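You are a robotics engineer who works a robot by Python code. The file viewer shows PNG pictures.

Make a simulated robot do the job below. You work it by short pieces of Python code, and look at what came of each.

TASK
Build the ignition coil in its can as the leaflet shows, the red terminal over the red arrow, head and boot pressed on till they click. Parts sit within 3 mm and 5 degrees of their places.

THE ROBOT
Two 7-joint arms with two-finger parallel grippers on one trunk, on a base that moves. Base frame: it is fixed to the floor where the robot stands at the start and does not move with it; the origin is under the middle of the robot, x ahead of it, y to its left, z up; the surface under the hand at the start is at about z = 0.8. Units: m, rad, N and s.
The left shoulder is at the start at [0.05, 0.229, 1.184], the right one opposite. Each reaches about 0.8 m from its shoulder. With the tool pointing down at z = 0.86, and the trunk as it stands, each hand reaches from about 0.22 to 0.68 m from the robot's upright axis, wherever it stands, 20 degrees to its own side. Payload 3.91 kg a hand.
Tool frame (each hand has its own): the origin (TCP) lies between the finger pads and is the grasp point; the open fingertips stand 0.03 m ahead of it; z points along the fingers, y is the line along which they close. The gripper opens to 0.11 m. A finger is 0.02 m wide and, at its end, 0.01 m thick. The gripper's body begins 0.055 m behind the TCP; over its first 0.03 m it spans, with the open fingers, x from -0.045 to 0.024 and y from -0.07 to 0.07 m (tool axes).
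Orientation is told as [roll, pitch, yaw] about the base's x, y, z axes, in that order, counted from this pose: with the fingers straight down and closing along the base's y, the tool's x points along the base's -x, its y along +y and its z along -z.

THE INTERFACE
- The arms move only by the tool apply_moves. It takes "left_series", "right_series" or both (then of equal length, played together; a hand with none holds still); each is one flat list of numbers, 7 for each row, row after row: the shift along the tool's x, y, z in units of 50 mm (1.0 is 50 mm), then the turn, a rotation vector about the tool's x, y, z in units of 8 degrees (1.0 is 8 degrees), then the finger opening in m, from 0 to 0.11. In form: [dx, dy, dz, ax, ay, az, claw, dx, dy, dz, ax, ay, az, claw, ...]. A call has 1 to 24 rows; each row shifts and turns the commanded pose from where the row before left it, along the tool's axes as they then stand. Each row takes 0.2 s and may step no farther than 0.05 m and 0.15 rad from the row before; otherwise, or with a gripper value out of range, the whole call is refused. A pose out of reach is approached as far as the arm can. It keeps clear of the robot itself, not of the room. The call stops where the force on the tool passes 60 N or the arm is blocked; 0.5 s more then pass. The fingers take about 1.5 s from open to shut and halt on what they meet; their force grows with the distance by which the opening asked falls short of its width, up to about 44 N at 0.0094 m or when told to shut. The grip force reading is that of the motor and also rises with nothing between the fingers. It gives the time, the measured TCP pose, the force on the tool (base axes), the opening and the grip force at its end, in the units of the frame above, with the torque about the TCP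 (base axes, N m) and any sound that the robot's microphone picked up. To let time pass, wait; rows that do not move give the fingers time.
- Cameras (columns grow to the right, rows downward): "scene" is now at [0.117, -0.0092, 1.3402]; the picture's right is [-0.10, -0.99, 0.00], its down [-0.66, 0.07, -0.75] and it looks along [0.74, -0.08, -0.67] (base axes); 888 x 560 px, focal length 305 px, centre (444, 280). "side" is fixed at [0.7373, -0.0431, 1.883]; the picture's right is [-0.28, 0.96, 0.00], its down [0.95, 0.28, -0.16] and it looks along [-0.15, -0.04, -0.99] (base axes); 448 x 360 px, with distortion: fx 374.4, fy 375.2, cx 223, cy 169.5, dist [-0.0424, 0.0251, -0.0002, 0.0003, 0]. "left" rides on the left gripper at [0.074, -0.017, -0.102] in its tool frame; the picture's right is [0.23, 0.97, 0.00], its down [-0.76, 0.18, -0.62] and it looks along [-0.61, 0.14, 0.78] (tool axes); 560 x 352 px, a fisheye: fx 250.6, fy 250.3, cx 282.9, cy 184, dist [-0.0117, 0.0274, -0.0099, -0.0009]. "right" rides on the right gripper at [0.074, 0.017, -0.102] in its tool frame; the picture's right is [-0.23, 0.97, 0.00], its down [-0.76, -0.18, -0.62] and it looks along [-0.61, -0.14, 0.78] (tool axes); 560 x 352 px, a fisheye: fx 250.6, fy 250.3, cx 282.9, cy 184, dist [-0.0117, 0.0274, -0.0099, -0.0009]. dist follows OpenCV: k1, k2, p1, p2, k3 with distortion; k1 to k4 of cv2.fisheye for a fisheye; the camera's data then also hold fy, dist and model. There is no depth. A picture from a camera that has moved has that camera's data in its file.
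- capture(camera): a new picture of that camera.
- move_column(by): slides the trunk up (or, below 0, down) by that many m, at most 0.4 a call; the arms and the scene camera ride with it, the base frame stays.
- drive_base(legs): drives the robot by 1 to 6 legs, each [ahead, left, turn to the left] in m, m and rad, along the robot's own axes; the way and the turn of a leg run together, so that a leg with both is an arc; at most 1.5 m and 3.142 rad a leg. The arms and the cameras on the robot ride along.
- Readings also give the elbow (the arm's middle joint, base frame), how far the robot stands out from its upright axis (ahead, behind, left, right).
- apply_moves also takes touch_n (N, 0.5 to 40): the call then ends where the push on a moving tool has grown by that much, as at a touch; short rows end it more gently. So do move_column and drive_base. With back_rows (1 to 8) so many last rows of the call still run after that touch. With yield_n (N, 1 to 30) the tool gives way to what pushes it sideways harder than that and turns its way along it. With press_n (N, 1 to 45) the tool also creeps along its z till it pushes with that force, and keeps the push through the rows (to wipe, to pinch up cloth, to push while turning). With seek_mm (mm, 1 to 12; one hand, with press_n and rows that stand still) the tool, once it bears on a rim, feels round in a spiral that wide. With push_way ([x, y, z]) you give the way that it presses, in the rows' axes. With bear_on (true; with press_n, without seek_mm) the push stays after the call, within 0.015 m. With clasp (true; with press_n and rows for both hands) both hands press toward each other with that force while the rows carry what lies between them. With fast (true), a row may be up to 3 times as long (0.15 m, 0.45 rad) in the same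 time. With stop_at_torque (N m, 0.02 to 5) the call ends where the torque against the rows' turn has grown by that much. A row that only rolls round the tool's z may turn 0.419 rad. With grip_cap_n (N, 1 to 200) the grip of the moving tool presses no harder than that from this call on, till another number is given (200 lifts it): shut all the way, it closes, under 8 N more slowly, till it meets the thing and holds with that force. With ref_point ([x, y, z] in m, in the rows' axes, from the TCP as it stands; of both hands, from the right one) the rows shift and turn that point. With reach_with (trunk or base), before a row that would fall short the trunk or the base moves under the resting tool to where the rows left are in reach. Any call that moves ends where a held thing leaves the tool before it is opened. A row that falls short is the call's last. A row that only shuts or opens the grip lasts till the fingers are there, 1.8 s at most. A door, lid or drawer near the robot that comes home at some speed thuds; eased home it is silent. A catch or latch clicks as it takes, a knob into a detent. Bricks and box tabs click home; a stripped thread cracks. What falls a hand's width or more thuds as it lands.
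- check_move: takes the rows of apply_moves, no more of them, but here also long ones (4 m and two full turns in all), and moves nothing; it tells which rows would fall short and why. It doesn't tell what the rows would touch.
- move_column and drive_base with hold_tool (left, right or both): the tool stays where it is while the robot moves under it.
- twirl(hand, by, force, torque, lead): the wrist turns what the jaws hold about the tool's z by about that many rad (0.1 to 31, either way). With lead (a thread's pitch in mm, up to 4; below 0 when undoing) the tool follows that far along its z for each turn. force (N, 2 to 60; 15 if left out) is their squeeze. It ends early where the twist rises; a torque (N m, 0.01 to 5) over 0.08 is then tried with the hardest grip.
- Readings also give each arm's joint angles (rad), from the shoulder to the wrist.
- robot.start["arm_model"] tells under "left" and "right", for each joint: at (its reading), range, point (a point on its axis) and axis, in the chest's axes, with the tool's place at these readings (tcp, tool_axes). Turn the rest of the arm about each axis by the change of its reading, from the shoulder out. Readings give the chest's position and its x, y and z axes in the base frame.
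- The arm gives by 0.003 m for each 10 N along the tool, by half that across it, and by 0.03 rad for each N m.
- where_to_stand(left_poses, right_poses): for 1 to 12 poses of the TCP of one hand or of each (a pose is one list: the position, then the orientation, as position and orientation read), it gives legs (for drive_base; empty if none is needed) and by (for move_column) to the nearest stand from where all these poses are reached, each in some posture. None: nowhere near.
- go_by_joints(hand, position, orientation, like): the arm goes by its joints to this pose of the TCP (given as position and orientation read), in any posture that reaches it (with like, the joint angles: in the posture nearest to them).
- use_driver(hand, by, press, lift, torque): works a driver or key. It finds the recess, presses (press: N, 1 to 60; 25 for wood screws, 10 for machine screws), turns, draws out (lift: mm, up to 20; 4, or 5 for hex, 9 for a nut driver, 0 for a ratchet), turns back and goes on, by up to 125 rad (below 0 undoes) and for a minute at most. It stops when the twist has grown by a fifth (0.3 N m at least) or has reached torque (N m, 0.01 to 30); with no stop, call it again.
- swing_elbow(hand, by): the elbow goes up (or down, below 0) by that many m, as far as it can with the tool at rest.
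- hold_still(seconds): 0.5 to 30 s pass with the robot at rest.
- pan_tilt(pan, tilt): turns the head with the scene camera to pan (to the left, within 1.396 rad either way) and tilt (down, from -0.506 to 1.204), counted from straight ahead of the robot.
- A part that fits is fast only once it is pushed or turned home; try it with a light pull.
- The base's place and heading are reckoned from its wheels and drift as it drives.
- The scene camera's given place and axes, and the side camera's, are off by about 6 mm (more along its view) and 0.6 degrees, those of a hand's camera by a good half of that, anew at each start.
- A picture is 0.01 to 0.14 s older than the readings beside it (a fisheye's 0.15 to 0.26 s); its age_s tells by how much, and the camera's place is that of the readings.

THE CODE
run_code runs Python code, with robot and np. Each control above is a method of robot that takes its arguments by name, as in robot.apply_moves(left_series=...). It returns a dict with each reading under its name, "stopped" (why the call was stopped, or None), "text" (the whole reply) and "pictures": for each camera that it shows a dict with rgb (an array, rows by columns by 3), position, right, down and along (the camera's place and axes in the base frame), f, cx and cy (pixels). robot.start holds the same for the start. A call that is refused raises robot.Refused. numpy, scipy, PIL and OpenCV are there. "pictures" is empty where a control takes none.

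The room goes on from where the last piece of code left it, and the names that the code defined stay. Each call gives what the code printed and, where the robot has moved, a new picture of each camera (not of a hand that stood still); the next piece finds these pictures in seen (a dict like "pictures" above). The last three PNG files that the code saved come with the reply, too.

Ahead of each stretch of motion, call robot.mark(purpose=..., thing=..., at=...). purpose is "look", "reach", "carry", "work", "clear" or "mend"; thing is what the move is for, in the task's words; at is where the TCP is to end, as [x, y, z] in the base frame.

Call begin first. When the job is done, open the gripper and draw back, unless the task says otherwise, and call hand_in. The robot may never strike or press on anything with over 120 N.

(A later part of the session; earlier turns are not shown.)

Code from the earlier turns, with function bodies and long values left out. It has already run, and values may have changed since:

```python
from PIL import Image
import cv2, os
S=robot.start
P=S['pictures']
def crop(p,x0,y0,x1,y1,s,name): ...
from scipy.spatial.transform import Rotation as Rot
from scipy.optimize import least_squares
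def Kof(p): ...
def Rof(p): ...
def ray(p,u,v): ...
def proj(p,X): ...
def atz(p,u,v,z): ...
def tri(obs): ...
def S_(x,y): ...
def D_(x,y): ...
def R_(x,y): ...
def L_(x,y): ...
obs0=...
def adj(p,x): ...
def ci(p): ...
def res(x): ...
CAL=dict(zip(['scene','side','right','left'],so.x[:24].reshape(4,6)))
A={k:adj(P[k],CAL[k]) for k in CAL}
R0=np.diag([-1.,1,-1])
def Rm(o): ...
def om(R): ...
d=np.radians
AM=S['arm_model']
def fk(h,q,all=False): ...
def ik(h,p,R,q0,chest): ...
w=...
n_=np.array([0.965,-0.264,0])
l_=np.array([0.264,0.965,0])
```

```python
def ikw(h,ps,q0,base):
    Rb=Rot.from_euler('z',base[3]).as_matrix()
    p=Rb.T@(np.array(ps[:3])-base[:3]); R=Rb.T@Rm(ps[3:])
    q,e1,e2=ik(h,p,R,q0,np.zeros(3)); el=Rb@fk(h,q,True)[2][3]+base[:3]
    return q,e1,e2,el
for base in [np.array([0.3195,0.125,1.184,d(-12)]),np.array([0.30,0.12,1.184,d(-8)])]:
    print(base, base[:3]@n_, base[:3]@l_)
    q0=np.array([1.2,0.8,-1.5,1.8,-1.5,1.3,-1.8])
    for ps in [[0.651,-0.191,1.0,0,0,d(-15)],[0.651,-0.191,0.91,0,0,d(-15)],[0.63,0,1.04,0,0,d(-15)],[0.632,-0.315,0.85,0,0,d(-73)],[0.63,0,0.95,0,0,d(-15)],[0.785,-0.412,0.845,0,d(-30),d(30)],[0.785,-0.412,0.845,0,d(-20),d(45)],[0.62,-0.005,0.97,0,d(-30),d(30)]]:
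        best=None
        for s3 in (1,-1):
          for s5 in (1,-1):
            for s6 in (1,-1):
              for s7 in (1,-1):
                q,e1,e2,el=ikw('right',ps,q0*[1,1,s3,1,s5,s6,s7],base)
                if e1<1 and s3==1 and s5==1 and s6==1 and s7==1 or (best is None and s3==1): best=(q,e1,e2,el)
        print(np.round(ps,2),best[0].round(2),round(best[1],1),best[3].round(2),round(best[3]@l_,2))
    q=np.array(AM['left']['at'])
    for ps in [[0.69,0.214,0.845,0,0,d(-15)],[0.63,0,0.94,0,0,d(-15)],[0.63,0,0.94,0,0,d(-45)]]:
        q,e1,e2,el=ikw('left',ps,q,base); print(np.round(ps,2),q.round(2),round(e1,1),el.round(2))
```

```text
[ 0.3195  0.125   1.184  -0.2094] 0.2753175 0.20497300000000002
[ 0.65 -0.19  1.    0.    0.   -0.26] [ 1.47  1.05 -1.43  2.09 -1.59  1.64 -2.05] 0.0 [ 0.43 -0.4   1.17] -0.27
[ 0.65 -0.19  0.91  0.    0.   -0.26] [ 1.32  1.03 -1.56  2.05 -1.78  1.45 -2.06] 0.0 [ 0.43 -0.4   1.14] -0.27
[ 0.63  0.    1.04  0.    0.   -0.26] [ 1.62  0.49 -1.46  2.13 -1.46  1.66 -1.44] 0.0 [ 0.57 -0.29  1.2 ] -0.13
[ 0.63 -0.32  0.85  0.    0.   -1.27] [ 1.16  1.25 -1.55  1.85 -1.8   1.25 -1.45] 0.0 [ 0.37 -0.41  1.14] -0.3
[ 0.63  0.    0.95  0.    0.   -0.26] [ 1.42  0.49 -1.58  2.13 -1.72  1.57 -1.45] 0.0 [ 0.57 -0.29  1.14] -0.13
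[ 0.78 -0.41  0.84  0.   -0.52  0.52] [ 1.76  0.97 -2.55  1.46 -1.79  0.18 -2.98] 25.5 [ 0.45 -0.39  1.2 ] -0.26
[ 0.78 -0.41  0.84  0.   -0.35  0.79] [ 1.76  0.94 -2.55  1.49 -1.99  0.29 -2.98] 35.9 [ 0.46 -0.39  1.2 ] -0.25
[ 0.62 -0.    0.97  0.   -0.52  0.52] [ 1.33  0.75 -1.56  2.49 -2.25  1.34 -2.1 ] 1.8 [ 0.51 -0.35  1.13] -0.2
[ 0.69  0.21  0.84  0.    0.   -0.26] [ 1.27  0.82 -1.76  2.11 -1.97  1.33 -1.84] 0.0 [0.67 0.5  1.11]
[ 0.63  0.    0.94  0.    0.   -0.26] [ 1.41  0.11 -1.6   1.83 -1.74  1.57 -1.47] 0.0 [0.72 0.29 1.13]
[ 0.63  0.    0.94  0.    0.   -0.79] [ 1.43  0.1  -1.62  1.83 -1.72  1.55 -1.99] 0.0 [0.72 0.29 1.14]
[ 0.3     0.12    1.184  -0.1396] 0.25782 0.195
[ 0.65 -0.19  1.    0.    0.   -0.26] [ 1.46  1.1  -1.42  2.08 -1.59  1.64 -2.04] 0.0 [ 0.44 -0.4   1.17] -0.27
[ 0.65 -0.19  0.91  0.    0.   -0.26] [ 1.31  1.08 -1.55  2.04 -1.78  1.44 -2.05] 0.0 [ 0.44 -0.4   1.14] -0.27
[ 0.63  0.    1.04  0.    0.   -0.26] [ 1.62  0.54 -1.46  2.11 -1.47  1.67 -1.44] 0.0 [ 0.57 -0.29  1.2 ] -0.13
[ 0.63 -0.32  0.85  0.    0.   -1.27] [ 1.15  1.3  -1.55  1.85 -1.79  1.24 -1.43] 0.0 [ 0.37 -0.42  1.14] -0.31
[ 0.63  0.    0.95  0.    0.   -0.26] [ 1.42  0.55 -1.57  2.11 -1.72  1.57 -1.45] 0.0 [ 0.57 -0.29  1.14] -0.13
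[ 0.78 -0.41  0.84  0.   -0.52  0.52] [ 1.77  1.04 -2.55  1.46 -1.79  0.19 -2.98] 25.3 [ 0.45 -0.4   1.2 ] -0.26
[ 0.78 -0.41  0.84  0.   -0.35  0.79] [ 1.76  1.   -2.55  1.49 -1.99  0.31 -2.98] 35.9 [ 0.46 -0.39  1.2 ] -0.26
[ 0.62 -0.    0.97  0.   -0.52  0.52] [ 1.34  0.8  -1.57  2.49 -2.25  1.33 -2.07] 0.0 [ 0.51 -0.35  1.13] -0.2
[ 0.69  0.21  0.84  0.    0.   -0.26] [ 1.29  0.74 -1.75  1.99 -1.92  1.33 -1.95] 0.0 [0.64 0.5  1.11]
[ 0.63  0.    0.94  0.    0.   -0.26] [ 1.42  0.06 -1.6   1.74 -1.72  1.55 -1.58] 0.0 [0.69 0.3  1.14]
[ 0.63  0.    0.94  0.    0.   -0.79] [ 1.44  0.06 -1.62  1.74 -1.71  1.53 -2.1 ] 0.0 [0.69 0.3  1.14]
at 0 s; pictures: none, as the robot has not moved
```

```python
base=np.array([0.31,0.13,1.184,d(-10)])
print(base[:3]@n_, base[:3]@l_)
q0=np.array([1.3,0.8,-1.5,1.6,-1.5,1.0,-0.5])
for yaw in [-120,-135,-150]:
  for pit in [25,30]:
    R=Rm([0,d(pit),d(yaw)])
    for tip in [[0.795,-0.407,0.818],[0.795,-0.407,0.9],[0.63,0,0.94]]:
        p=np.array(tip)-0.03*R[:,2]
        q,e1,e2,el=ikw('right',list(p)+[0,d(pit),d(yaw)],q0,base); print(yaw,pit,R[:,2].round(2),tip,q.round(2),round(e1,1),el.round(2),round(el@l_,2))
qa=np.array(AM['right']['at']); qb=ikw('right',[0.651,-0.191,1.0,0,0,d(-15)],np.array([1.4,1.,-1.5,2,-1.5,1.5,-2]),base)[0]
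Rb=Rot.from_euler('z',base[3]).as_matrix()
for t in np.linspace(0,1,11):
    p,R,pts=fk('right',qa+(qb-qa)*t,True); p=Rb@p+base[:3]; el=Rb@pts[3]+base[:3]
    print(p.round(3),np.degrees(om(Rb@R)).round(0),el.round(2),round(el@l_,3))
```

```text
0.26482999999999995 0.20729
-120 25 [ 0.21  0.37 -0.91] [0.795, -0.407, 0.818] [ 1.16  0.79 -1.31  0.53 -1.24  1.3  -1.61] 0.0 [ 0.5  -0.34  1.1 ] -0.2
-120 25 [ 0.21  0.37 -0.91] [0.795, -0.407, 0.9] [ 1.3   0.91 -1.35  0.76 -1.26  1.4  -1.45] 0.0 [ 0.47 -0.37  1.13] -0.23
-120 25 [ 0.21  0.37 -0.91] [0.63, 0, 0.94] [ 1.32  0.88 -1.49  2.36 -1.87  1.18  0.27] 0.0 [ 0.48 -0.36  1.13] -0.22
-120 30 [ 0.25  0.43 -0.87] [0.795, -0.407, 0.818] [ 1.14  0.75 -1.24  0.42 -1.19  1.35 -1.72] 0.0 [ 0.5  -0.34  1.09] -0.19
-120 30 [ 0.25  0.43 -0.87] [0.795, -0.407, 0.9] [ 1.27  0.91 -1.29  0.7  -1.19  1.41 -1.52] 0.0 [ 0.47 -0.37  1.13] -0.23
-120 30 [ 0.25  0.43 -0.87] [0.63, 0, 0.94] [ 1.26  0.95 -1.46  2.39 -1.92  1.09  0.23] 0.0 [ 0.46 -0.37  1.13] -0.24
-135 25 [ 0.3   0.3  -0.91] [0.795, -0.407, 0.818] [ 1.13  0.93 -1.35  0.82 -1.24  1.12 -1.24] 0.0 [ 0.46 -0.37  1.1 ] -0.23
-135 25 [ 0.3   0.3  -0.91] [0.795, -0.407, 0.9] [ 1.29  1.03 -1.38  0.98 -1.27  1.23 -1.11] 0.0 [ 0.44 -0.38  1.14] -0.25
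-135 25 [ 0.3   0.3  -0.91] [0.63, 0, 0.94] [ 1.26  0.84 -1.44  2.42 -2.04  1.3   0.62] 0.0 [ 0.49 -0.36  1.12] -0.21
-135 30 [ 0.35  0.35 -0.87] [0.795, -0.407, 0.818] [ 1.08  0.94 -1.28  0.8  -1.17  1.11 -1.32] 0.0 [ 0.45 -0.37  1.09] -0.24
-135 30 [ 0.35  0.35 -0.87] [0.795, -0.407, 0.9] [ 1.24  1.05 -1.32  0.97 -1.2   1.2  -1.17] 0.0 [ 0.44 -0.39  1.13] -0.26
-135 30 [ 0.35  0.35 -0.87] [0.63, 0, 0.94] [ 1.17  0.9  -1.4   2.47 -2.13  1.23  0.6 ] 0.0 [ 0.47 -0.37  1.11] -0.23
-150 25 [ 0.37  0.21 -0.91] [0.795, -0.407, 0.818] [ 1.13  1.02 -1.42  1.01 -1.3   0.95 -0.86] 0.0 [ 0.44 -0.38  1.11] -0.25
-150 25 [ 0.37  0.21 -0.91] [0.795, -0.407, 0.9] [ 1.29  1.1  -1.43  1.15 -1.35  1.09 -0.75] 0.0 [ 0.42 -0.39  1.14] -0.27
-150 25 [ 0.37  0.21 -0.91] [0.63, 0, 0.94] [ 1.2   0.77 -1.4   2.46 -2.17  1.46  0.95] 0.0 [ 0.5  -0.34  1.1 ] -0.2
-150 30 [ 0.43  0.25 -0.87] [0.795, -0.407, 0.818] [ 1.07  1.05 -1.36  1.03 -1.22  0.89 -0.94] 0.0 [ 0.43 -0.39  1.11] -0.26
-150 30 [ 0.43  0.25 -0.87] [0.795, -0.407, 0.9] [ 1.24  1.14 -1.39  1.17 -1.27  1.02 -0.81] 0.0 [ 0.41 -0.4   1.14] -0.28
-150 30 [ 0.43  0.25 -0.87] [0.63, 0, 0.94] [ 1.05  0.79 -1.31  2.49 -2.28  1.46  0.9 ] 3.4 [ 0.48 -0.34  1.07] -0.2
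[ 0.665 -0.18   1.098] [ -0.   0. -10.] [ 0.41 -0.29  1.42] -0.168
[ 0.643 -0.252  1.118] [  0.  -4. -21.] [ 0.36 -0.32  1.41] -0.212
[ 0.613 -0.305  1.12 ] [  3.  -5. -30.] [ 0.31 -0.34  1.38] -0.25
[ 0.586 -0.336  1.104] [  7.  -3. -37.] [ 0.27 -0.37  1.34] -0.282
[ 0.57  -0.345  1.078] [ 10.  -1. -41.] [ 0.25 -0.38  1.3 ] -0.305
[ 0.567 -0.337  1.047] [ 13.   3. -42.] [ 0.25 -0.4   1.25] -0.319
[ 0.577 -0.314  1.021] [ 15.   5. -39.] [ 0.26 -0.41  1.21] -0.325
[ 0.594 -0.283  1.002] [ 15.   7. -34.] [ 0.29 -0.41  1.18] -0.322
[ 0.613 -0.248  0.993] [ 12.   6. -28.] [ 0.34 -0.41  1.16] -0.31
[ 0.633 -0.216  0.993] [  8.   4. -22.] [ 0.38 -0.41  1.16] -0.292
[ 0.651 -0.191  1.   ] [  0.   0. -15.] [ 0.43 -0.39  1.18] -0.267
at 0 s; pictures: none, as the robot has not moved
```

```python
robot.mark(purpose='reach',thing='insulator',at=[0.69,0.214,0.845])
r=robot.drive_base(legs=[[0.300,0.171,-0.1745]])
print(r['text'])
last=r
```

```text
time: 2.6
left_position: [0.7339, 0.163, 1.1144]
left_orientation: [0.001, -0.001, -0.179]
left_contact_force: [0.7, -1.1, 0.7]
left_wrist_torque: [0.03, 0.02, -0.02]
left_gripper_width: 0.1098
left_grip_force: 0.2
left_joint angles: [1.751, 0.55, -1.395, 1.85, -1.344, 1.784, -1.801]
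left_elbow: [0.6984, 0.4541, 1.2394]
right_position: [0.6714, -0.1696, 1.0978]
right_orientation: [-0.002, 0.0, -0.178]
right_contact_force: [0.6, -0.5, -0.5]
right_wrist_torque: [0.02, 0.01, 0.01]
right_gripper_width: 0.1101
right_grip_force: 0.1
right_joint angles: [-0.426, 2.56, 0.405, 1.979, -0.784, 1.082, -2.51]
right_elbow: [0.419, -0.2732, 1.4182]
trunk travel left (down, up): [-0.404, 0.099]
robot x, y, heading: [0.3159, 0.1422, -0.177]
stands out: [0.452, 0.295, 0.435, 0.464]
chest position: [0.3174, 0.1418, 1.1833]
chest axes: [[0.9843, -0.1767, -0.0004], [0.1767, 0.9843, -0.0003], [0.0005, 0.0002, 1.0]]
head pan, tilt: [-0.105, 0.728]
at 3 s; pictures: scene, right, left, side
```

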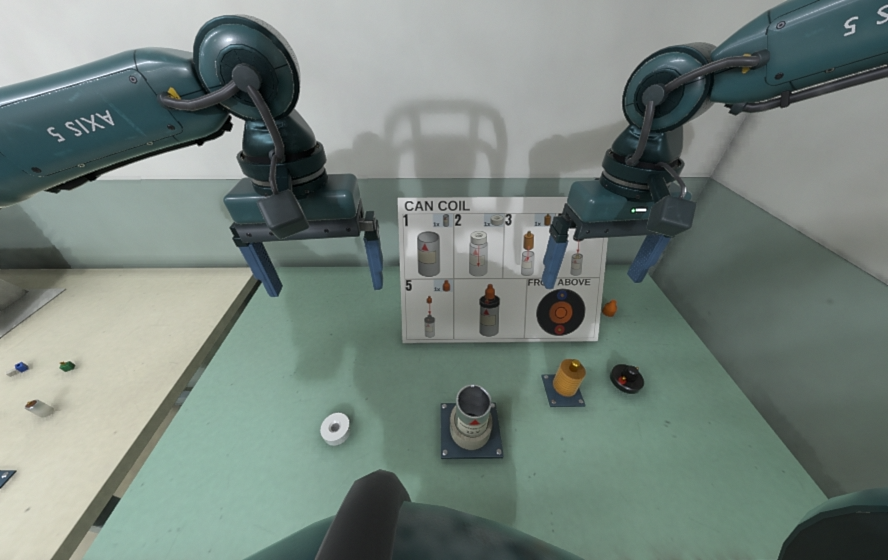

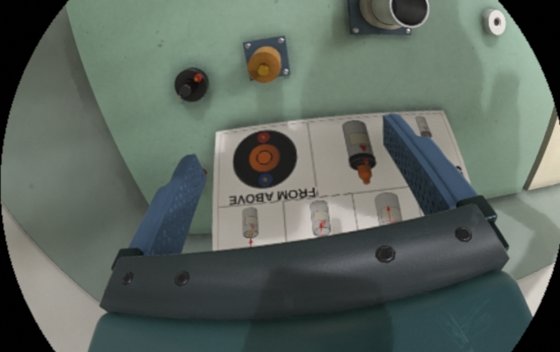

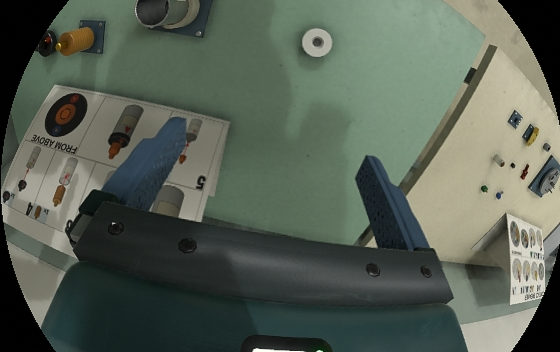

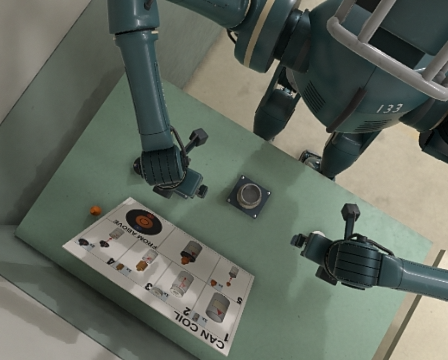

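```python
def cap(c):
    r=robot.capture(camera=c); return r['pictures'][c]
rr=robot.capture(camera='scene'); print(rr['text'])
P1={c:cap(c) for c in ['scene','side','right','left']}
for c in P1: print(c,P1[c]['position'],seen[c]['position'],P1[c]['along'],seen[c]['along'])
crop(P1['scene'],425,370,525,470,10,'a.png')
crop(P1['scene'],530,290,660,420,8,'b.png')
crop(P1['scene'],395,195,610,345,6,'c.png')
```

```text
taken
scene [0.4315 0.1123 1.3402] [0.4315 0.1123 1.3402] [ 0.7169 -0.2078 -0.6655] [ 0.7169 -0.2078 -0.6655]
side [ 0.7373 -0.0431  1.883 ] [ 0.7373 -0.0431  1.883 ] [-0.1508 -0.0443 -0.9876] [-0.1508 -0.0443 -0.9876]
right [ 0.6016 -0.1399  1.1997] [ 0.6016 -0.1399  1.1997] [ 0.5726 -0.2462 -0.782 ] [ 0.5726 -0.2462 -0.782 ]
left [0.6582 0.1575 1.2175] [0.6582 0.1575 1.2175] [ 0.6234  0.0318 -0.7813] [ 0.6234  0.0318 -0.7813]
at 3 s; pictures: a.png, b.png, c.png
```

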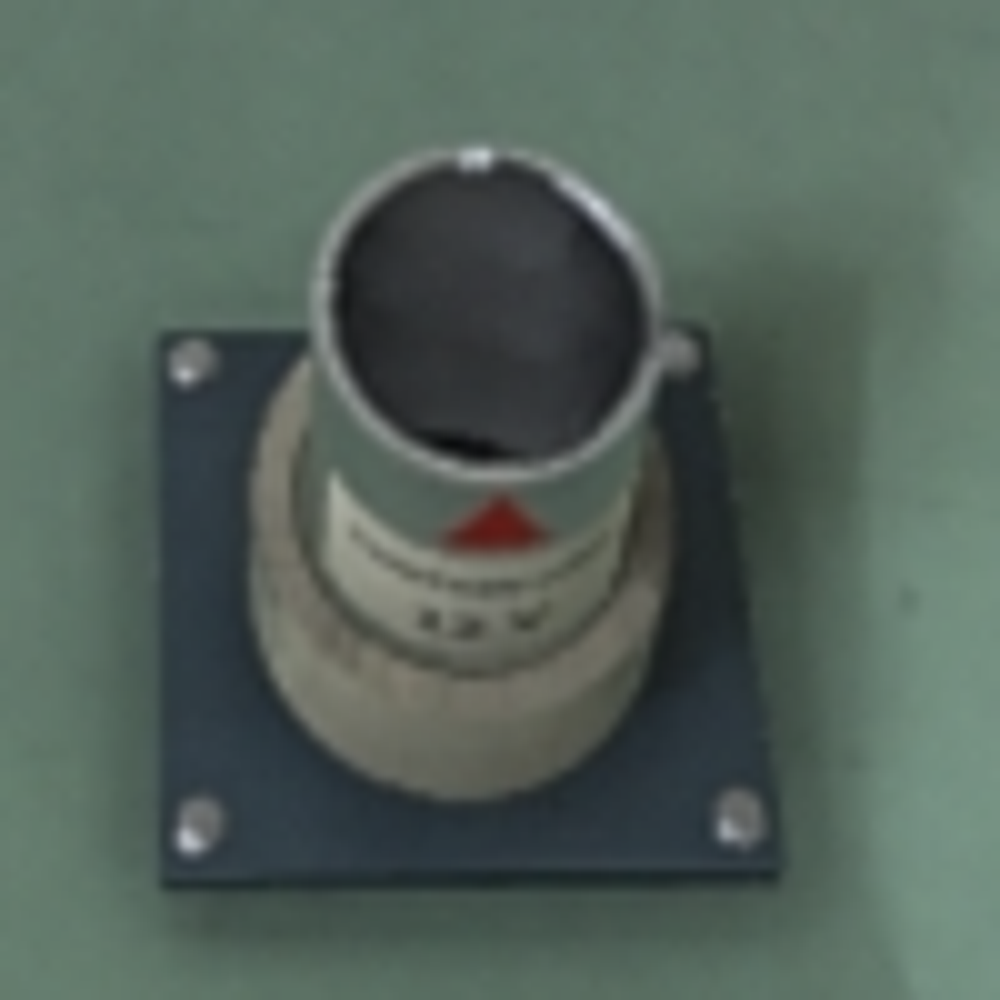

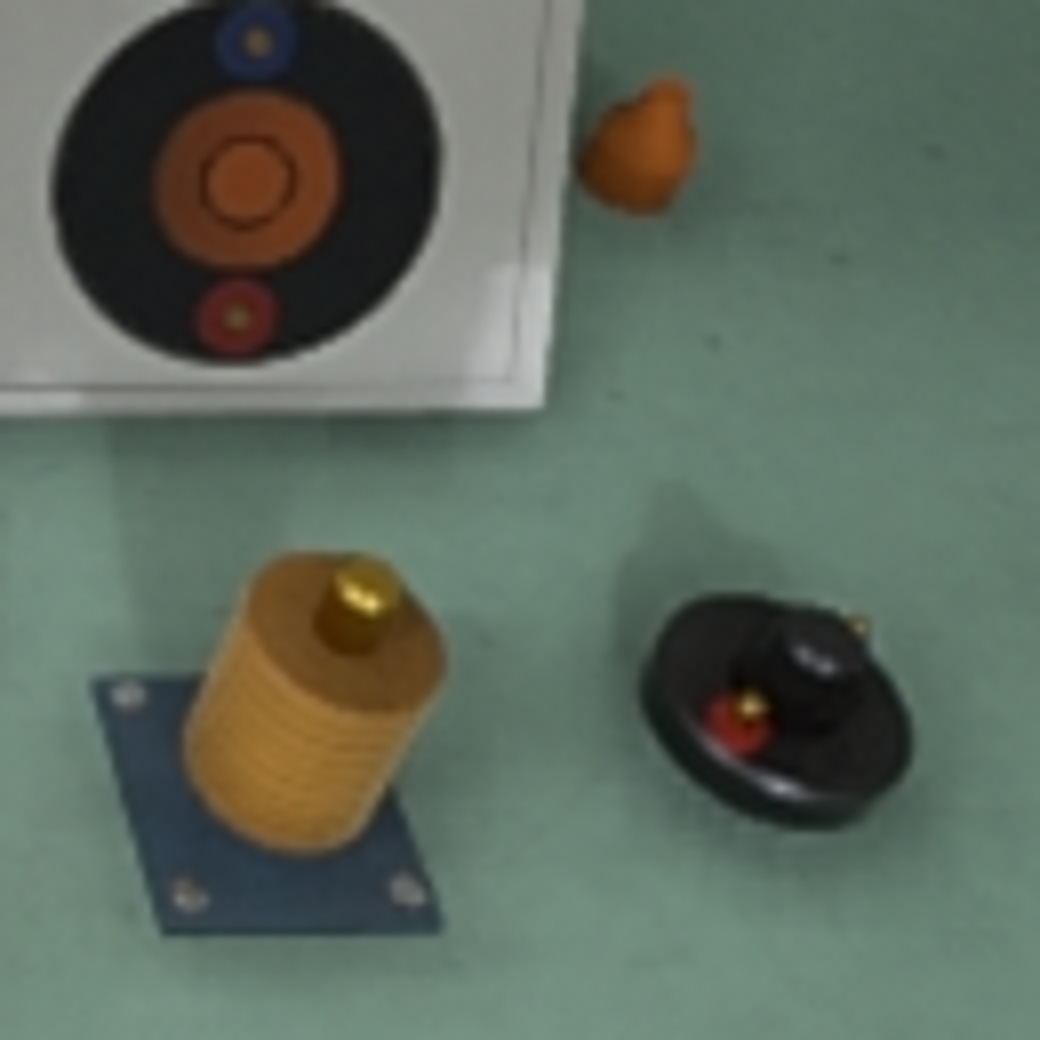

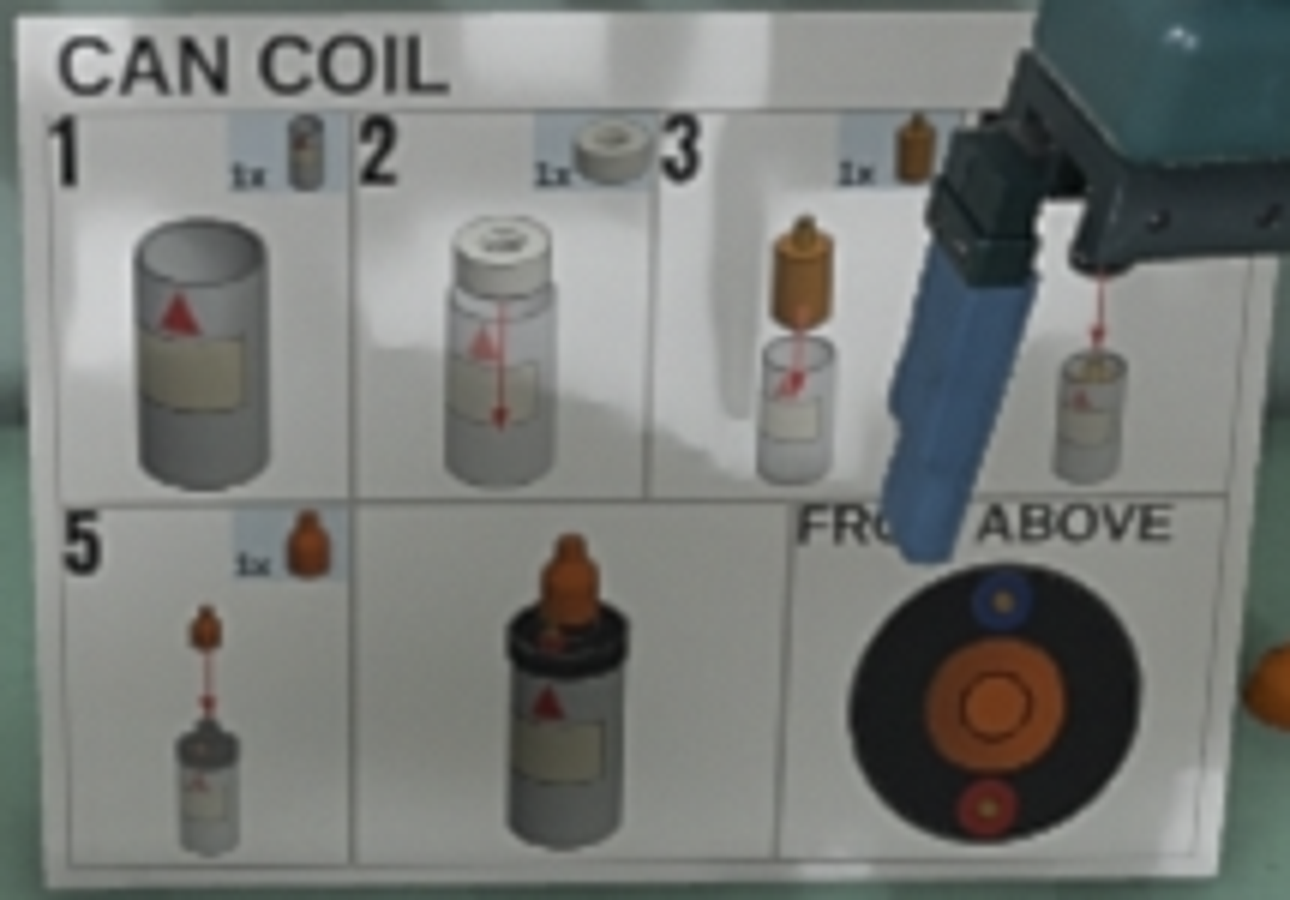

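```python
crop(P1['right'],165,25,305,115,10,'a.png')
crop(P1['right'],335,0,520,60,8,'b.png')
crop(P1['left'],25,0,345,80,5,'c.png')
```

```text
at 3 s; pictures: a.png, b.png, c.png
```

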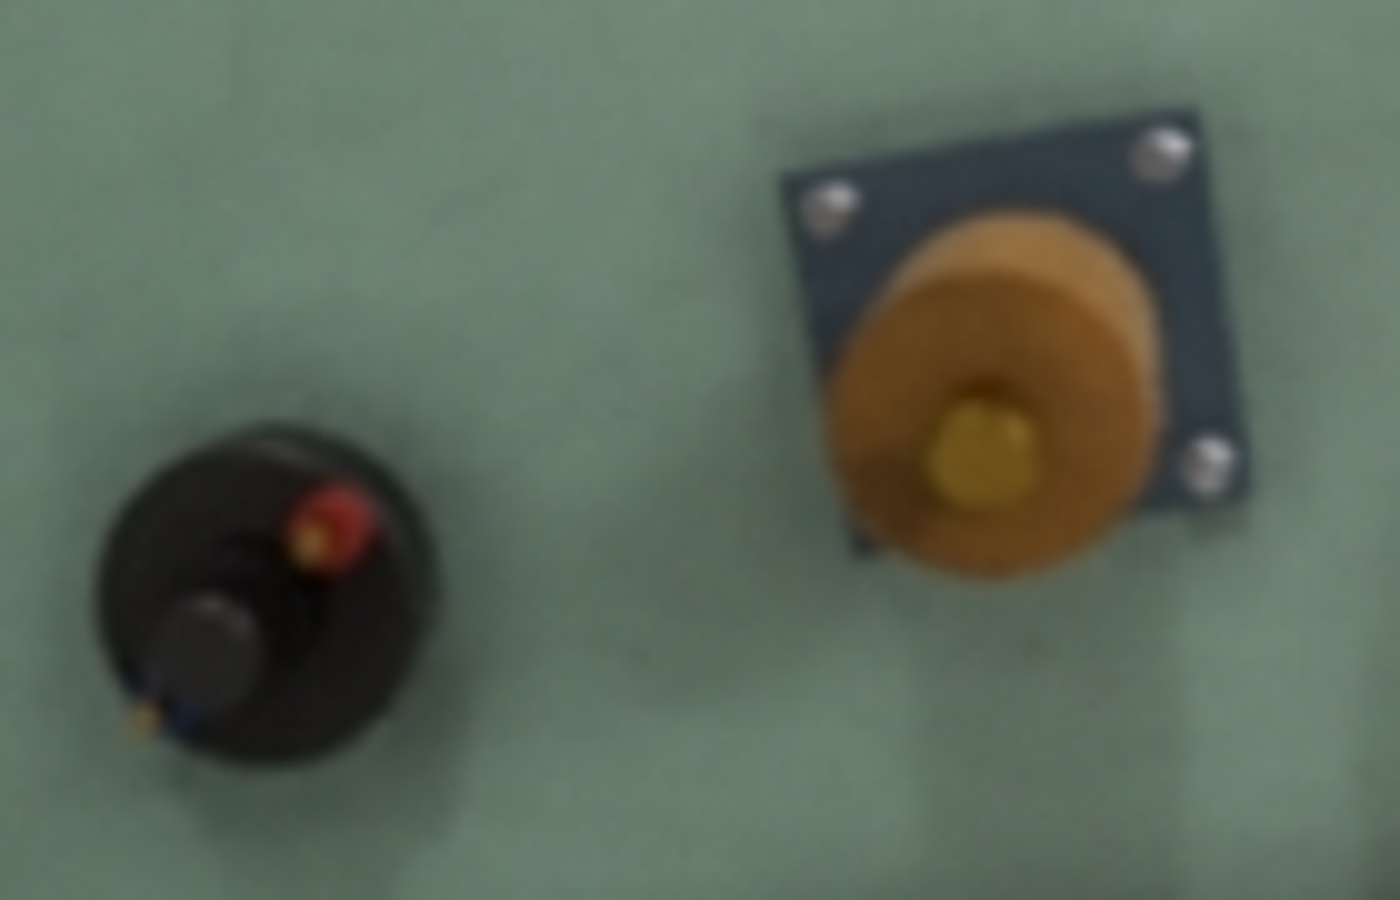

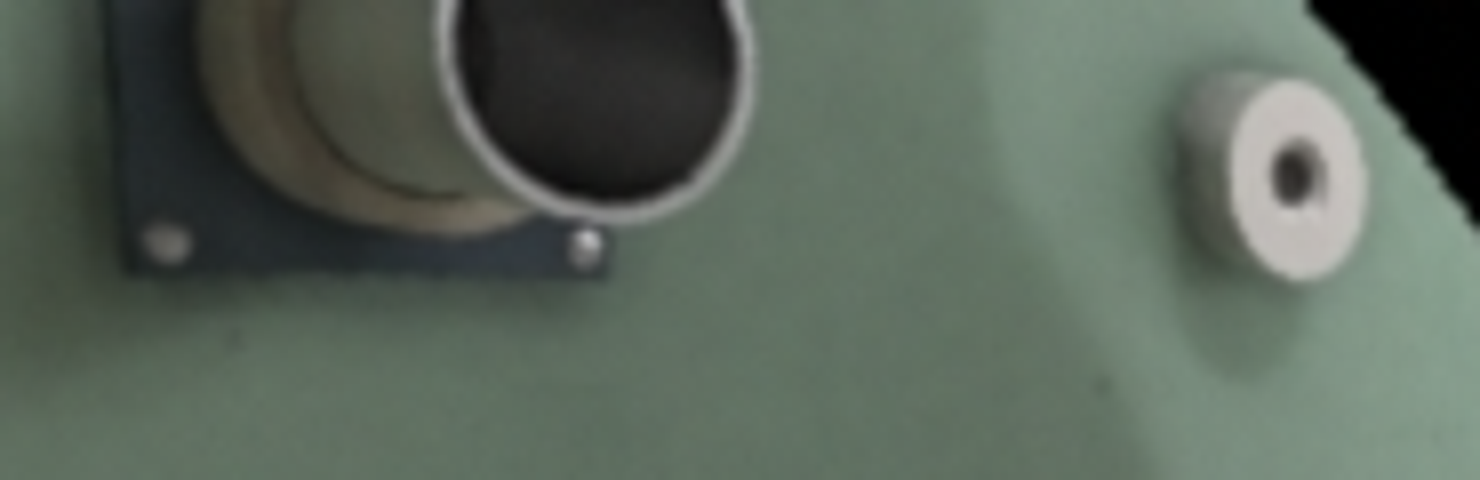

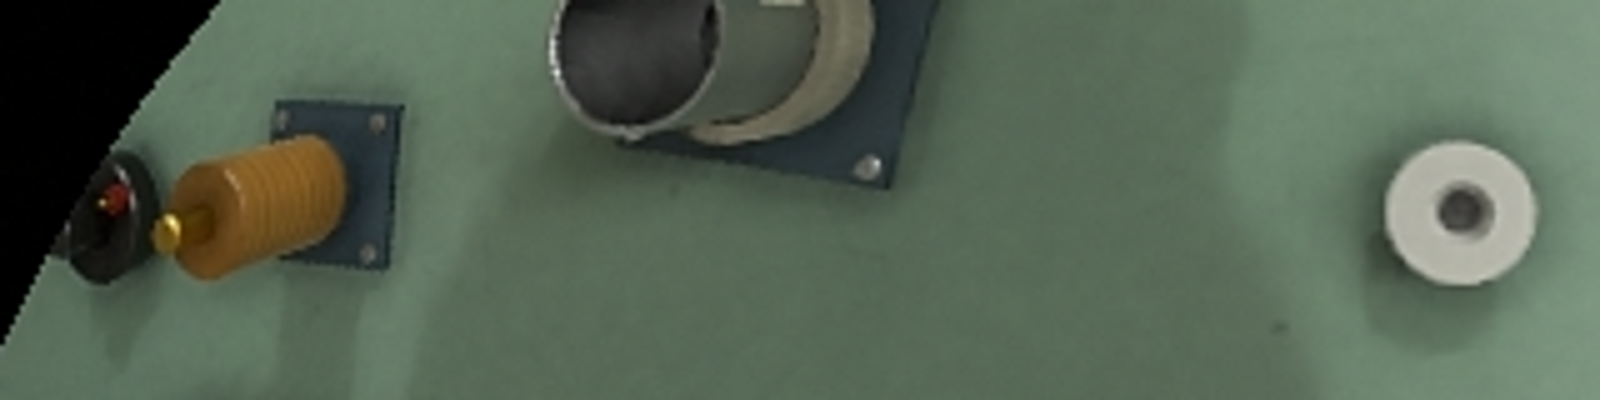

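```python
from scipy.ndimage import map_coordinates, gaussian_filter
V={}   # view name -> (pic, cam, old frame?)
for c in P: V[c+'0']=(P[c],c,True)
for c in ['scene','right','left']: V[c+'1']=(P1[c],c,False)
PO=[]  # (point, view, u, v)
for n,o in obs0.items():
    for p,u,v in o: PO.append((n,['scene0','side0','right0','left0'][ci(p)],u,v))
def addp(view,x0,y0,s,**k):
    for n,(x,y) in k.items(): PO.append((n,view,x0+x/s-.5,y0+y/s-.5))
addp('scene1',425,370,10,can=(487,309),s1=(199,824),s2=(739,817),s3=(677,353),s4=(192,361),sp2=(909,599))
addp('scene1',530,290,8,pin=(367,585),w1=(189,895),w2=(407,890),w4=(127,694),red=(740,720),tower=(821,644),leafR=(545,406),rtip=(752,702),btip=(859,625),boot=(669,92))
addp('right1',165,25,10,w1=(1162,154),w2=(830,207),w4=(1209,463),pin=(982,455),red=(328,531),rtip=(309,545),btip=(143,716),tower=(206,652))
addp('right1',335,0,8,s3=(167,243),s4=(586,246),ins=(1298,179),sp3=(1103,384))
addp('left1',25,0,5,s4=(867,166),ins=(1461,213),w1=(378,122),w2=(282,118),w4=(367,252),pin=(166,233),rtip=(102,203),sp3=(1279,327))
PAR={'cam_'+c:CAL[c].copy() for c in CAL}; PAR['drift']=np.zeros(3)
PRI={'drift':(np.zeros(3),np.array([.006,.006,.01]))}
for c in CAL:
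    k=1 if c in('scene','side') else .55
    PRI['cam_'+c]=(np.zeros(6),k*np.array([.004,.004,.006,.007,.007,.007]))
CO=[]  # (fn(par)->(centre,R,radius), view, pts, sigma)
def vw(name,par=None):
    par=par or PAR
    p,c,old=V[name]; x=par['cam_'+c]+par.get('v_'+name,0); q=adj(p,x)
    if old:
        dx,dy,a=par['drift']; Rz=Rot.from_euler('z',a).as_matrix(); o=np.array([.3,.1,0])
        q['position']=Rz@(q['position']-o)+o+[dx,dy,0]
        for k in('right','down','along'): q[k]=Rz@q[k]
    return q
def addview(name,p,c,old=False):
    V[name]=(p,c,old); PAR['v_'+name]=np.zeros(6); PRI['v_'+name]=(np.zeros(6),np.array([.0005]*3+[.0015]*3))
for n in list(V): addview(n,*V[n])
def rays(p,pts):
    m=p.get('model'); pt=np.array(pts,float).reshape(-1,1,2)
    if m=='fisheye': n=cv2.fisheye.undistortPoints(pt,Kof(p),np.array(p['dist'],float))[:,0]
    elif m=='radial': n=cv2.undistortPoints(pt,Kof(p),np.array(p['dist'],float))[:,0]
    else: n=(pt[:,0]-[p['cx'],p['cy']])/p['f']
    D=np.c_[n,np.ones(len(n))]@Rof(p); return D/np.linalg.norm(D,axis=1)[:,None]
def circres(q,pts,c,R,r):
    D=rays(q,pts)@R; o=R.T@(q['position']-c); t=-o[2]/D[:,2]; X=o+D*t[:,None]
    rho=np.hypot(X[:,0],X[:,1]); e=X/rho[:,None]; tg=np.c_[-e[:,1],e[:,0],0*rho]
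    nn=np.cross(D,tg); nn/=np.linalg.norm(nn,axis=1)[:,None]
    return (rho-r)*np.abs((nn*e).sum(1))*q['f']/np.abs(t)
EXTRA=[]
def solve(free=None,show=True):
    for n in set(o[0] for o in PO):
        ob=[o for o in PO if o[0]==n]
        if 'p_'+n not in PAR and len(ob)>1: PAR['p_'+n]=tri([(vw(o[1]),o[2],o[3]) for o in ob])[0]
    keys=free or list(PAR); sz=np.cumsum([0]+[len(PAR[k]) for k in keys])
    def un(x):
        par=dict(PAR)
        for i,k in enumerate(keys): par[k]=x[sz[i]:sz[i+1]]
        return par
    def f(x):
        par=un(x); Q={n:vw(n,par) for n in V}; r=[]
        for k,(m,s) in PRI.items(): r.append((par[k]-m)/s)
        for vn in V:
            ob=[o for o in PO if o[1]==vn and 'p_'+o[0] in par]
            if ob: r.append(((proj(Q[vn],[par['p_'+o[0]] for o in ob])-[o[2:] for o in ob])/0.4).ravel())
        for fn,vn,pts,s in CO: r.append(circres(Q[vn],pts,*fn(par))/s)
        for e in EXTRA: r.append(np.ravel(e(par,Q)))
        return np.concatenate(r)
    s=least_squares(f,np.concatenate([PAR[k] for k in keys]),loss='soft_l1',f_scale=1.5,x_scale=0.001,max_nfev=25)
    PAR.update(un(s.x)); sdv=np.sqrt(np.diag(np.linalg.pinv(s.jac.T@s.jac)))
    print('cost',round(s.cost,1),'n',len(s.fun))
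    for i,k in enumerate(keys):
        if show is True and not k.startswith('v_') or (show is not True and show and any(k.startswith(z) for z in show)): print(k,PAR[k],'+-',(sdv[sz[i]:sz[i+1]]*1000).round(1))
solve()
```

```text
cost 26.8 n 229
cam_scene [ 0.0079 -0.0026  0.0043 -0.0057 -0.0013  0.0006] +- [2.9 2.8 3.2 4.1 3.5 3.2]
cam_side [0.0012 0.0003 0.0034 0.0032 0.002  0.0022] +- [3.6 3.6 5.2 4.3 3.9 4.1]
cam_right [-0.0013  0.0004  0.0034  0.0025 -0.001  -0.0024] +- [2.1 1.8 2.9 3.2 3.  2.8]
cam_left [ 0.0053 -0.     -0.0036  0.002   0.0015 -0.0014] +- [3.  1.7 2.9 3.  3.1 2.8]
drift [ 0.0031 -0.0005  0.0012] +- [2.4 1.7 2.9]
p_s3 [ 0.6601 -0.0511  0.8158] +- [2.4 2.5 4.6]
p_s4 [0.6818 0.0314 0.8175] +- [2.4 2.6 4.6]
p_rtip [ 0.6317 -0.2959  0.8375] +- [2.4 3.3 4.9]
p_s1 [0.6092 0.0514 0.8165] +- [2.4 2.7 4.6]
p_sp3 [0.7391 0.1627 0.8074] +- [2.6 3.1 5. ]
p_btip [ 0.642  -0.3349  0.8375] +- [2.6 3.9 5.5]
p_w1 [ 0.6366 -0.1597  0.814 ] +- [2.4 2.6 4.6]
p_w2 [ 0.6235 -0.2073  0.8137] +- [2.4 2.7 4.6]
p_leafR [ 0.7323 -0.326   0.8116] +- [2.8 3.3 4.9]
p_ins [0.6945 0.2153 0.827 ] +- [2.5 3.3 4.6]
p_w3 [ 0.6731 -0.2214  0.8123] +- [2.7 2.8 4.9]
p_s2 [ 0.5864 -0.0312  0.8168] +- [2.4 2.5 4.7]
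p_sp1 [ 0.5793 -0.1425  0.8061] +- [2.4 2.6 4.7]
p_tower [ 0.6372 -0.3153  0.8459] +- [2.4 3.2 4.5]
p_can [0.6342 0.0001 0.9085] +- [2.3 2.5 3.9]
p_red [ 0.6315 -0.2954  0.8304] +- [2.4 3.1 4.6]
p_pin [ 0.6544 -0.1904  0.8976] +- [2.3 2.6 4. ]
p_w4 [ 0.6842 -0.1723  0.8151] +- [2.5 2.7 4.7]
at 3 s; pictures: none, as the robot has not moved
```

```python
from PIL import ImageDraw
def pose(r,h): return np.array(r[h+'_position']),Rm(r[h+'_orientation'])
# nominal camera-in-tool, from readings
for h in ['left','right']:
  for rr,pp in [(S,P),(last,P1)]:
    p,R=pose(rr,h); print(h,R.T@(pp[h]['position']-p),(Rof(pp[h])@R).ravel())
def ov(q,x0,y0,x1,y1,s,name,lines=(),gain=1,gamma=1):
    a=(np.clip(q['rgb']/255*gain,0,1)**gamma*255).astype(np.uint8)
    im=Image.fromarray(a).crop((x0,y0,x1,y1)).resize((int((x1-x0)*s),int((y1-y0)*s)),Image.BICUBIC); dr=ImageDraw.Draw(im)
    for i,L in enumerate(lines):
        L=np.array(L); col=['red','yellow','cyan','magenta','lime'][i%5]
        if L.shape[1]==3:
            uv=(proj(q,L)+.5-[x0,y0])*s; dr.line([tuple(z) for z in uv],fill=col,width=1)
        else:
            for z in (L+.5-[x0,y0])*s: dr.ellipse([z[0]-1.5,z[1]-1.5,z[0]+1.5,z[1]+1.5],fill=col)
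    im.save(name)
def fing(p,R,w):
    return [np.array([[.01,s*w/2,-.03],[.01,s*w/2,.03],[-.01,s*w/2,.03],[-.01,s*w/2,-.03]])@R.T+p for s in(1,-1)]
ov(vw('left1'),120,100,420,220,5,'a.png',fing(*pose(last,'left'),.1098),gamma=.7)
ov(vw('right1'),150,100,450,220,5,'b.png',fing(*pose(last,'right'),.11),gamma=.7)
ov(vw('scene1'),235,230,675,310,3.5,'c.png',fing(*pose(last,'right'),.11)+fing(*pose(last,'left'),.11),gamma=.7)
```

```text
left [ 0.0726 -0.0173 -0.1015] [ 0.2241  0.9746 -0.0021 -0.7635  0.1742 -0.6218 -0.6056  0.141   0.7831]
left [ 0.0734 -0.0188 -0.1032] [ 0.2291  0.9734  0.0017 -0.761   0.1802 -0.6233 -0.607   0.1415  0.782 ]
right [ 0.0761  0.0159 -0.1018] [-0.2268  0.9739  0.0005 -0.7629 -0.1774 -0.6217 -0.6054 -0.1414  0.7833]
right [ 0.074   0.0167 -0.1019] [-0.2256  0.9742 -0.0015 -0.7619 -0.1775 -0.6229 -0.6071 -0.1394  0.7823]
at 3 s; pictures: a.png, b.png, c.png
```

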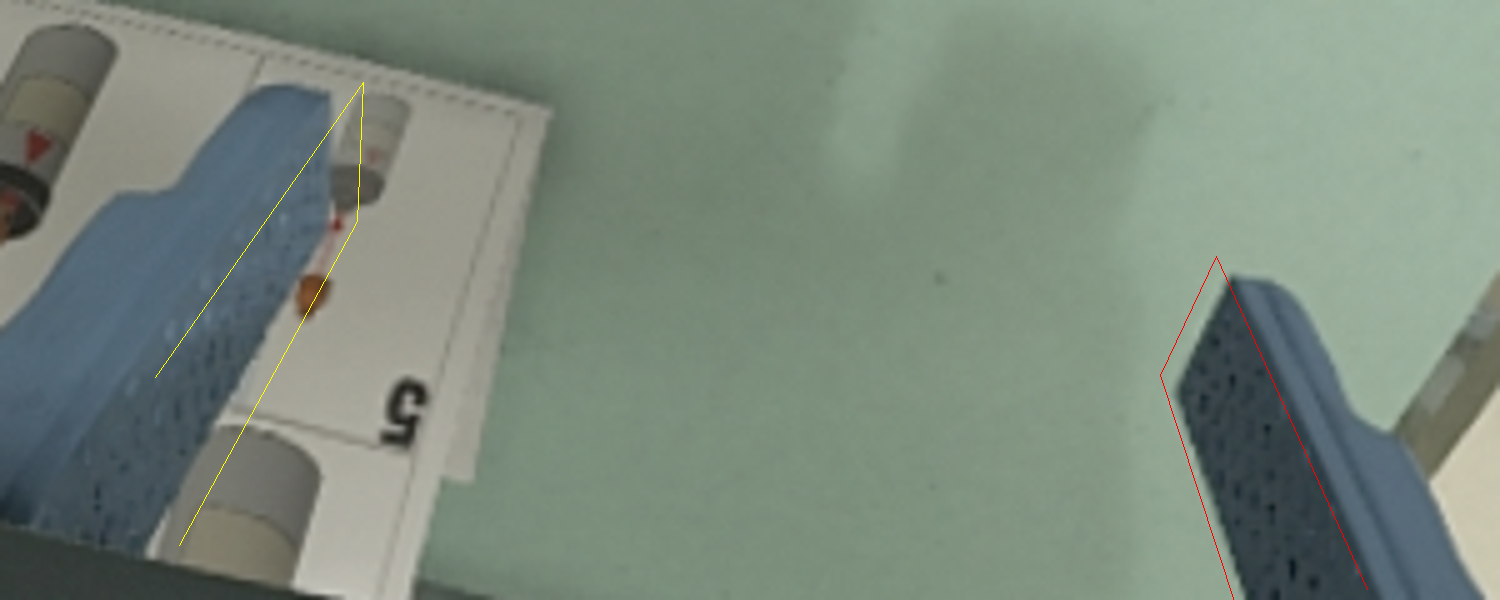

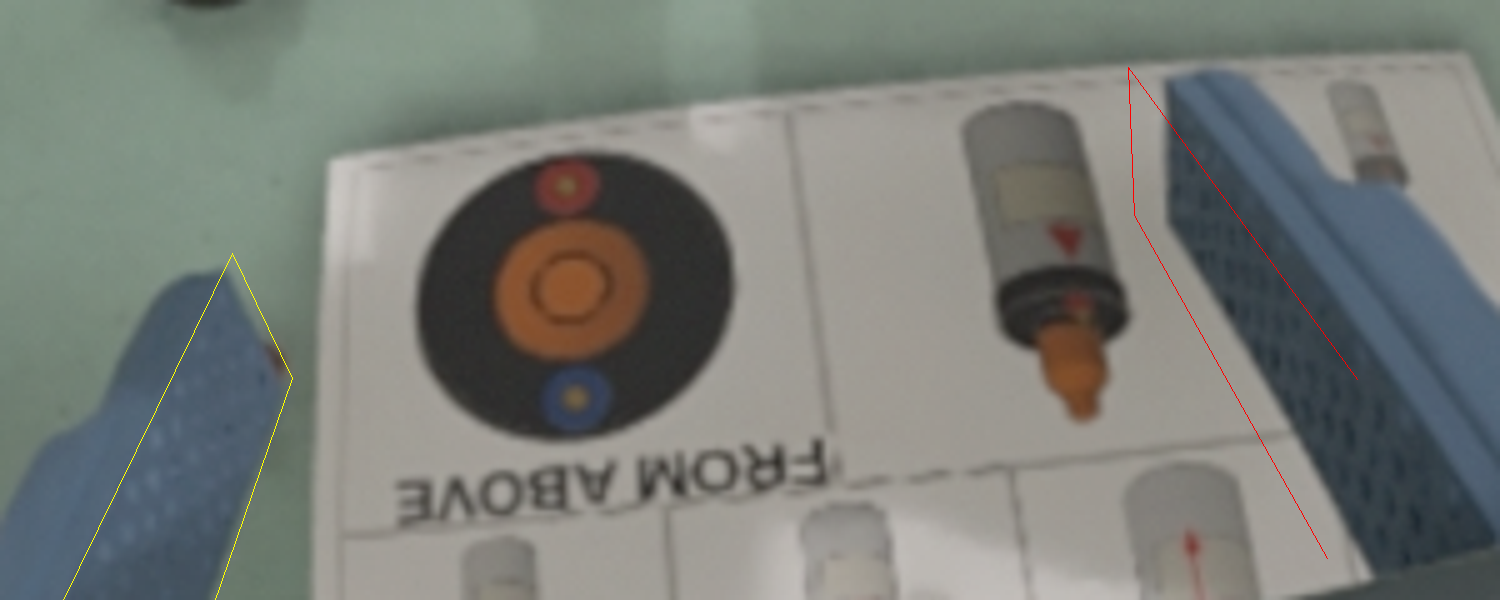

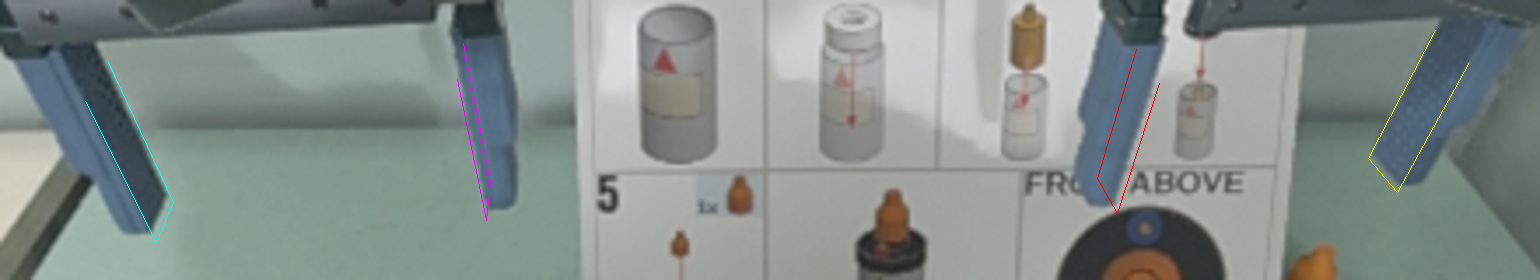

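```python
def mount(h):
    s=1 if h=='left' else -1
    return dict(position=np.array([0.074,-0.017*s,-0.102]),right=np.array([.2264*s,.974,0]),down=np.array([-.7623,.1773*s,-.6224]),along=np.array([-.6063,.1408*s,.7827]))
def toolcam(h,par=None,rgb=None):
    q=dict(P[h]); q.update(mount(h)); q=adj(q,(par or PAR)['cam_'+h])
    if rgb is not None: q['rgb']=rgb
    return q
def pose_from_cam(h,pic):
    m=mount(h); R=Rof(pic).T@Rof(m); return pic['position']-R@m['position'],R
for n in V: PRI['v_'+n]=(np.zeros(6),np.array([.0007]*3+[.0015]*3))
PAR['fin']=np.array([.03,.01,0.]); PRI['fin']=(PAR['fin'].copy(),np.array([.002,.001,.0007]))
FT={'left':np.array([(1232,277),(1176,395),(329,93),(331,228)])/5+[119.5,99.5],'right':np.array([(1166,83),(1169,226),(224,272),(283,393)])/5+[149.5,99.5]}
def corners(par,w=.11):
    z,a,g=par['fin']; return np.array([[a,w/2+g,z],[-a,w/2+g,z],[a,-w/2-g,z],[-a,-w/2-g,z]])
EXTRA.append(lambda par,Q:np.r_[proj(toolcam('left',par),corners(par))-FT['left'],proj(toolcam('right',par),corners(par))-FT['right']]/0.7)
def circ(c,R,r,n=72,a0=0,a1=360):
    a=np.radians(np.linspace(a0,a1,n)); return c+np.c_[np.cos(a),np.sin(a),0*a]@R.T*r
I3=np.eye(3)
def edges(q,c,R,r,sign=0,w=2.5,n=60,a0=0,a1=360,thr=4,ch=None):
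    g=q['rgb'].astype(float); g=g.mean(2) if ch is None else g@np.array(ch)
    u=proj(q,circ(c,R,r,n,a0,a1)); u2=proj(q,circ(c,R,r,n,a0+1,a1+1)); u3=proj(q,circ(c,R,r*1.05,n,a0,a1)); out=[]
    for a,b,e in zip(u,u2,u3):
        t=(b-a)/np.linalg.norm(b-a); nn=np.array([t[1],-t[0]]); nn*=np.sign(nn@(e-a))
        s=np.arange(-w-.5,w+.51,.1); pp=a+s[:,None]*nn
        if pp.min()<1 or pp[:,0].max()>g.shape[1]-2 or pp[:,1].max()>g.shape[0]-2: continue
        x0,y0=np.maximum(pp.min(0).astype(int)-6,0)
        v=map_coordinates(g[y0:y0+40,x0:x0+40],[pp[:,1]-y0,pp[:,0]-x0],order=3,mode='nearest'); dv=v[10:]-v[:-10]; dv=dv*sign if sign else abs(dv)
        i=dv.argmax()
        if dv[i]>thr and 0<i<len(dv)-1: out.append(pp[i+5])
    return np.array(out).reshape(-1,2)
solve(show=['cam','fin','p_can','p_ins','p_sp'])
PAR['r_can']=np.array([.0245,.0275]); PAR['r_ins']=np.array([.0235])
def HC(pk,rk,i=0): return lambda par:(par[pk],I3,par[rk][i])
for vn in ['scene0','scene1','left0','left1','right1']:
    e=edges(vw(vn),*HC('p_can','r_can')(PAR),sign=1,w=1.5,n=30); CO.append((HC('p_can','r_can'),vn,e,.5))
    e=edges(vw(vn),*HC('p_can','r_can',1)(PAR),sign=-1,w=1.5,n=30,thr=10); CO.append((HC('p_can','r_can',1),vn,e,.6))
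    e=edges(vw(vn),*HC('p_ins','r_ins')(PAR),sign=-1,w=1.5,n=30); CO.append((HC('p_ins','r_ins'),vn,e,.5))
solve(show=['cam','fin','p_can','p_ins','p_sp','r_'])
def cyl(c,r,h,R=I3): return [circ(c,R,r),circ(c-R[:,2]*h,R,r)]
ov(vw('scene1'),310,405,360,455,14,'a.png',cyl(PAR['p_ins'],PAR['r_ins'][0],.02))
ov(vw('left0'),285,187,325,227,16,'b.png',cyl(PAR['p_ins'],PAR['r_ins'][0],.02))
ov(vw('scene0'),305,275,345,315,16,'c.png',cyl(PAR['p_ins'],PAR['r_ins'][0],.02))
```

```text
cost 31.3 n 248
cam_scene [ 0.009  -0.0014  0.0061 -0.005  -0.0011  0.0019] +- [2.1 2.6 2.2 3.9 3.4 2.8]
cam_side [0.0007 0.001  0.003  0.005  0.0035 0.0025] +- [3.5 3.6 3.6 3.9 3.6 3.9]
cam_right [-0.0031 -0.0008  0.0068  0.0038 -0.0011 -0.0012] +- [0.5 1.1 2.  3.2 2.8 2.1]
cam_left [ 0.0044  0.0001 -0.0002 -0.0004  0.0014 -0.0003] +- [0.5 1.1 2.  2.7 2.8 2. ]
p_sp3 [0.7404 0.1618 0.8019] +- [1.8 1.2 3.6]
p_ins [0.6956 0.2146 0.8216] +- [1.6 1.3 3.2]
p_sp1 [ 0.5801 -0.1452  0.8013] +- [1.6 1.3 3.2]
p_can [ 0.6351 -0.0016  0.9042] +- [1.6 1.  2.8]
fin [0.0274 0.0095 0.0008] +- [1.9 0.2 0.8]
cost 72.1 n 637
cam_scene [ 0.008  -0.0025  0.0065 -0.0047 -0.0027  0.0012] +- [1.4 1.9 2.  2.8 2.6 2.3]
cam_side [0.0004 0.0015 0.0029 0.0051 0.0034 0.0011] +- [3.4 3.6 3.3 3.9 3.5 3.7]
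cam_right [-0.0032 -0.0011  0.0067  0.0056 -0.0014 -0.0015] +- [0.5 1.1 2.  2.9 2.4 1.9]
cam_left [ 0.0046 -0.0001 -0.0003  0.0006  0.0022  0.0006] +- [0.5 1.1 2.  2.3 2.6 1.9]
p_sp3 [0.7406 0.1615 0.8023] +- [1.7 1.2 3.2]
p_ins [0.6961 0.2146 0.8222] +- [1.5 1.1 2.8]
p_sp1 [ 0.5804 -0.1451  0.802 ] +- [1.6 1.2 3. ]
p_can [ 0.6361 -0.0017  0.9043] +- [1.3 0.8 2.4]
fin [0.0274 0.0095 0.0009] +- [1.9 0.2 0.8]
r_can [0.0232 0.0263] +- [0.1 0.1]
r_ins [0.0229] +- [0.1]
at 3 s; pictures: a.png, b.png, c.png
```

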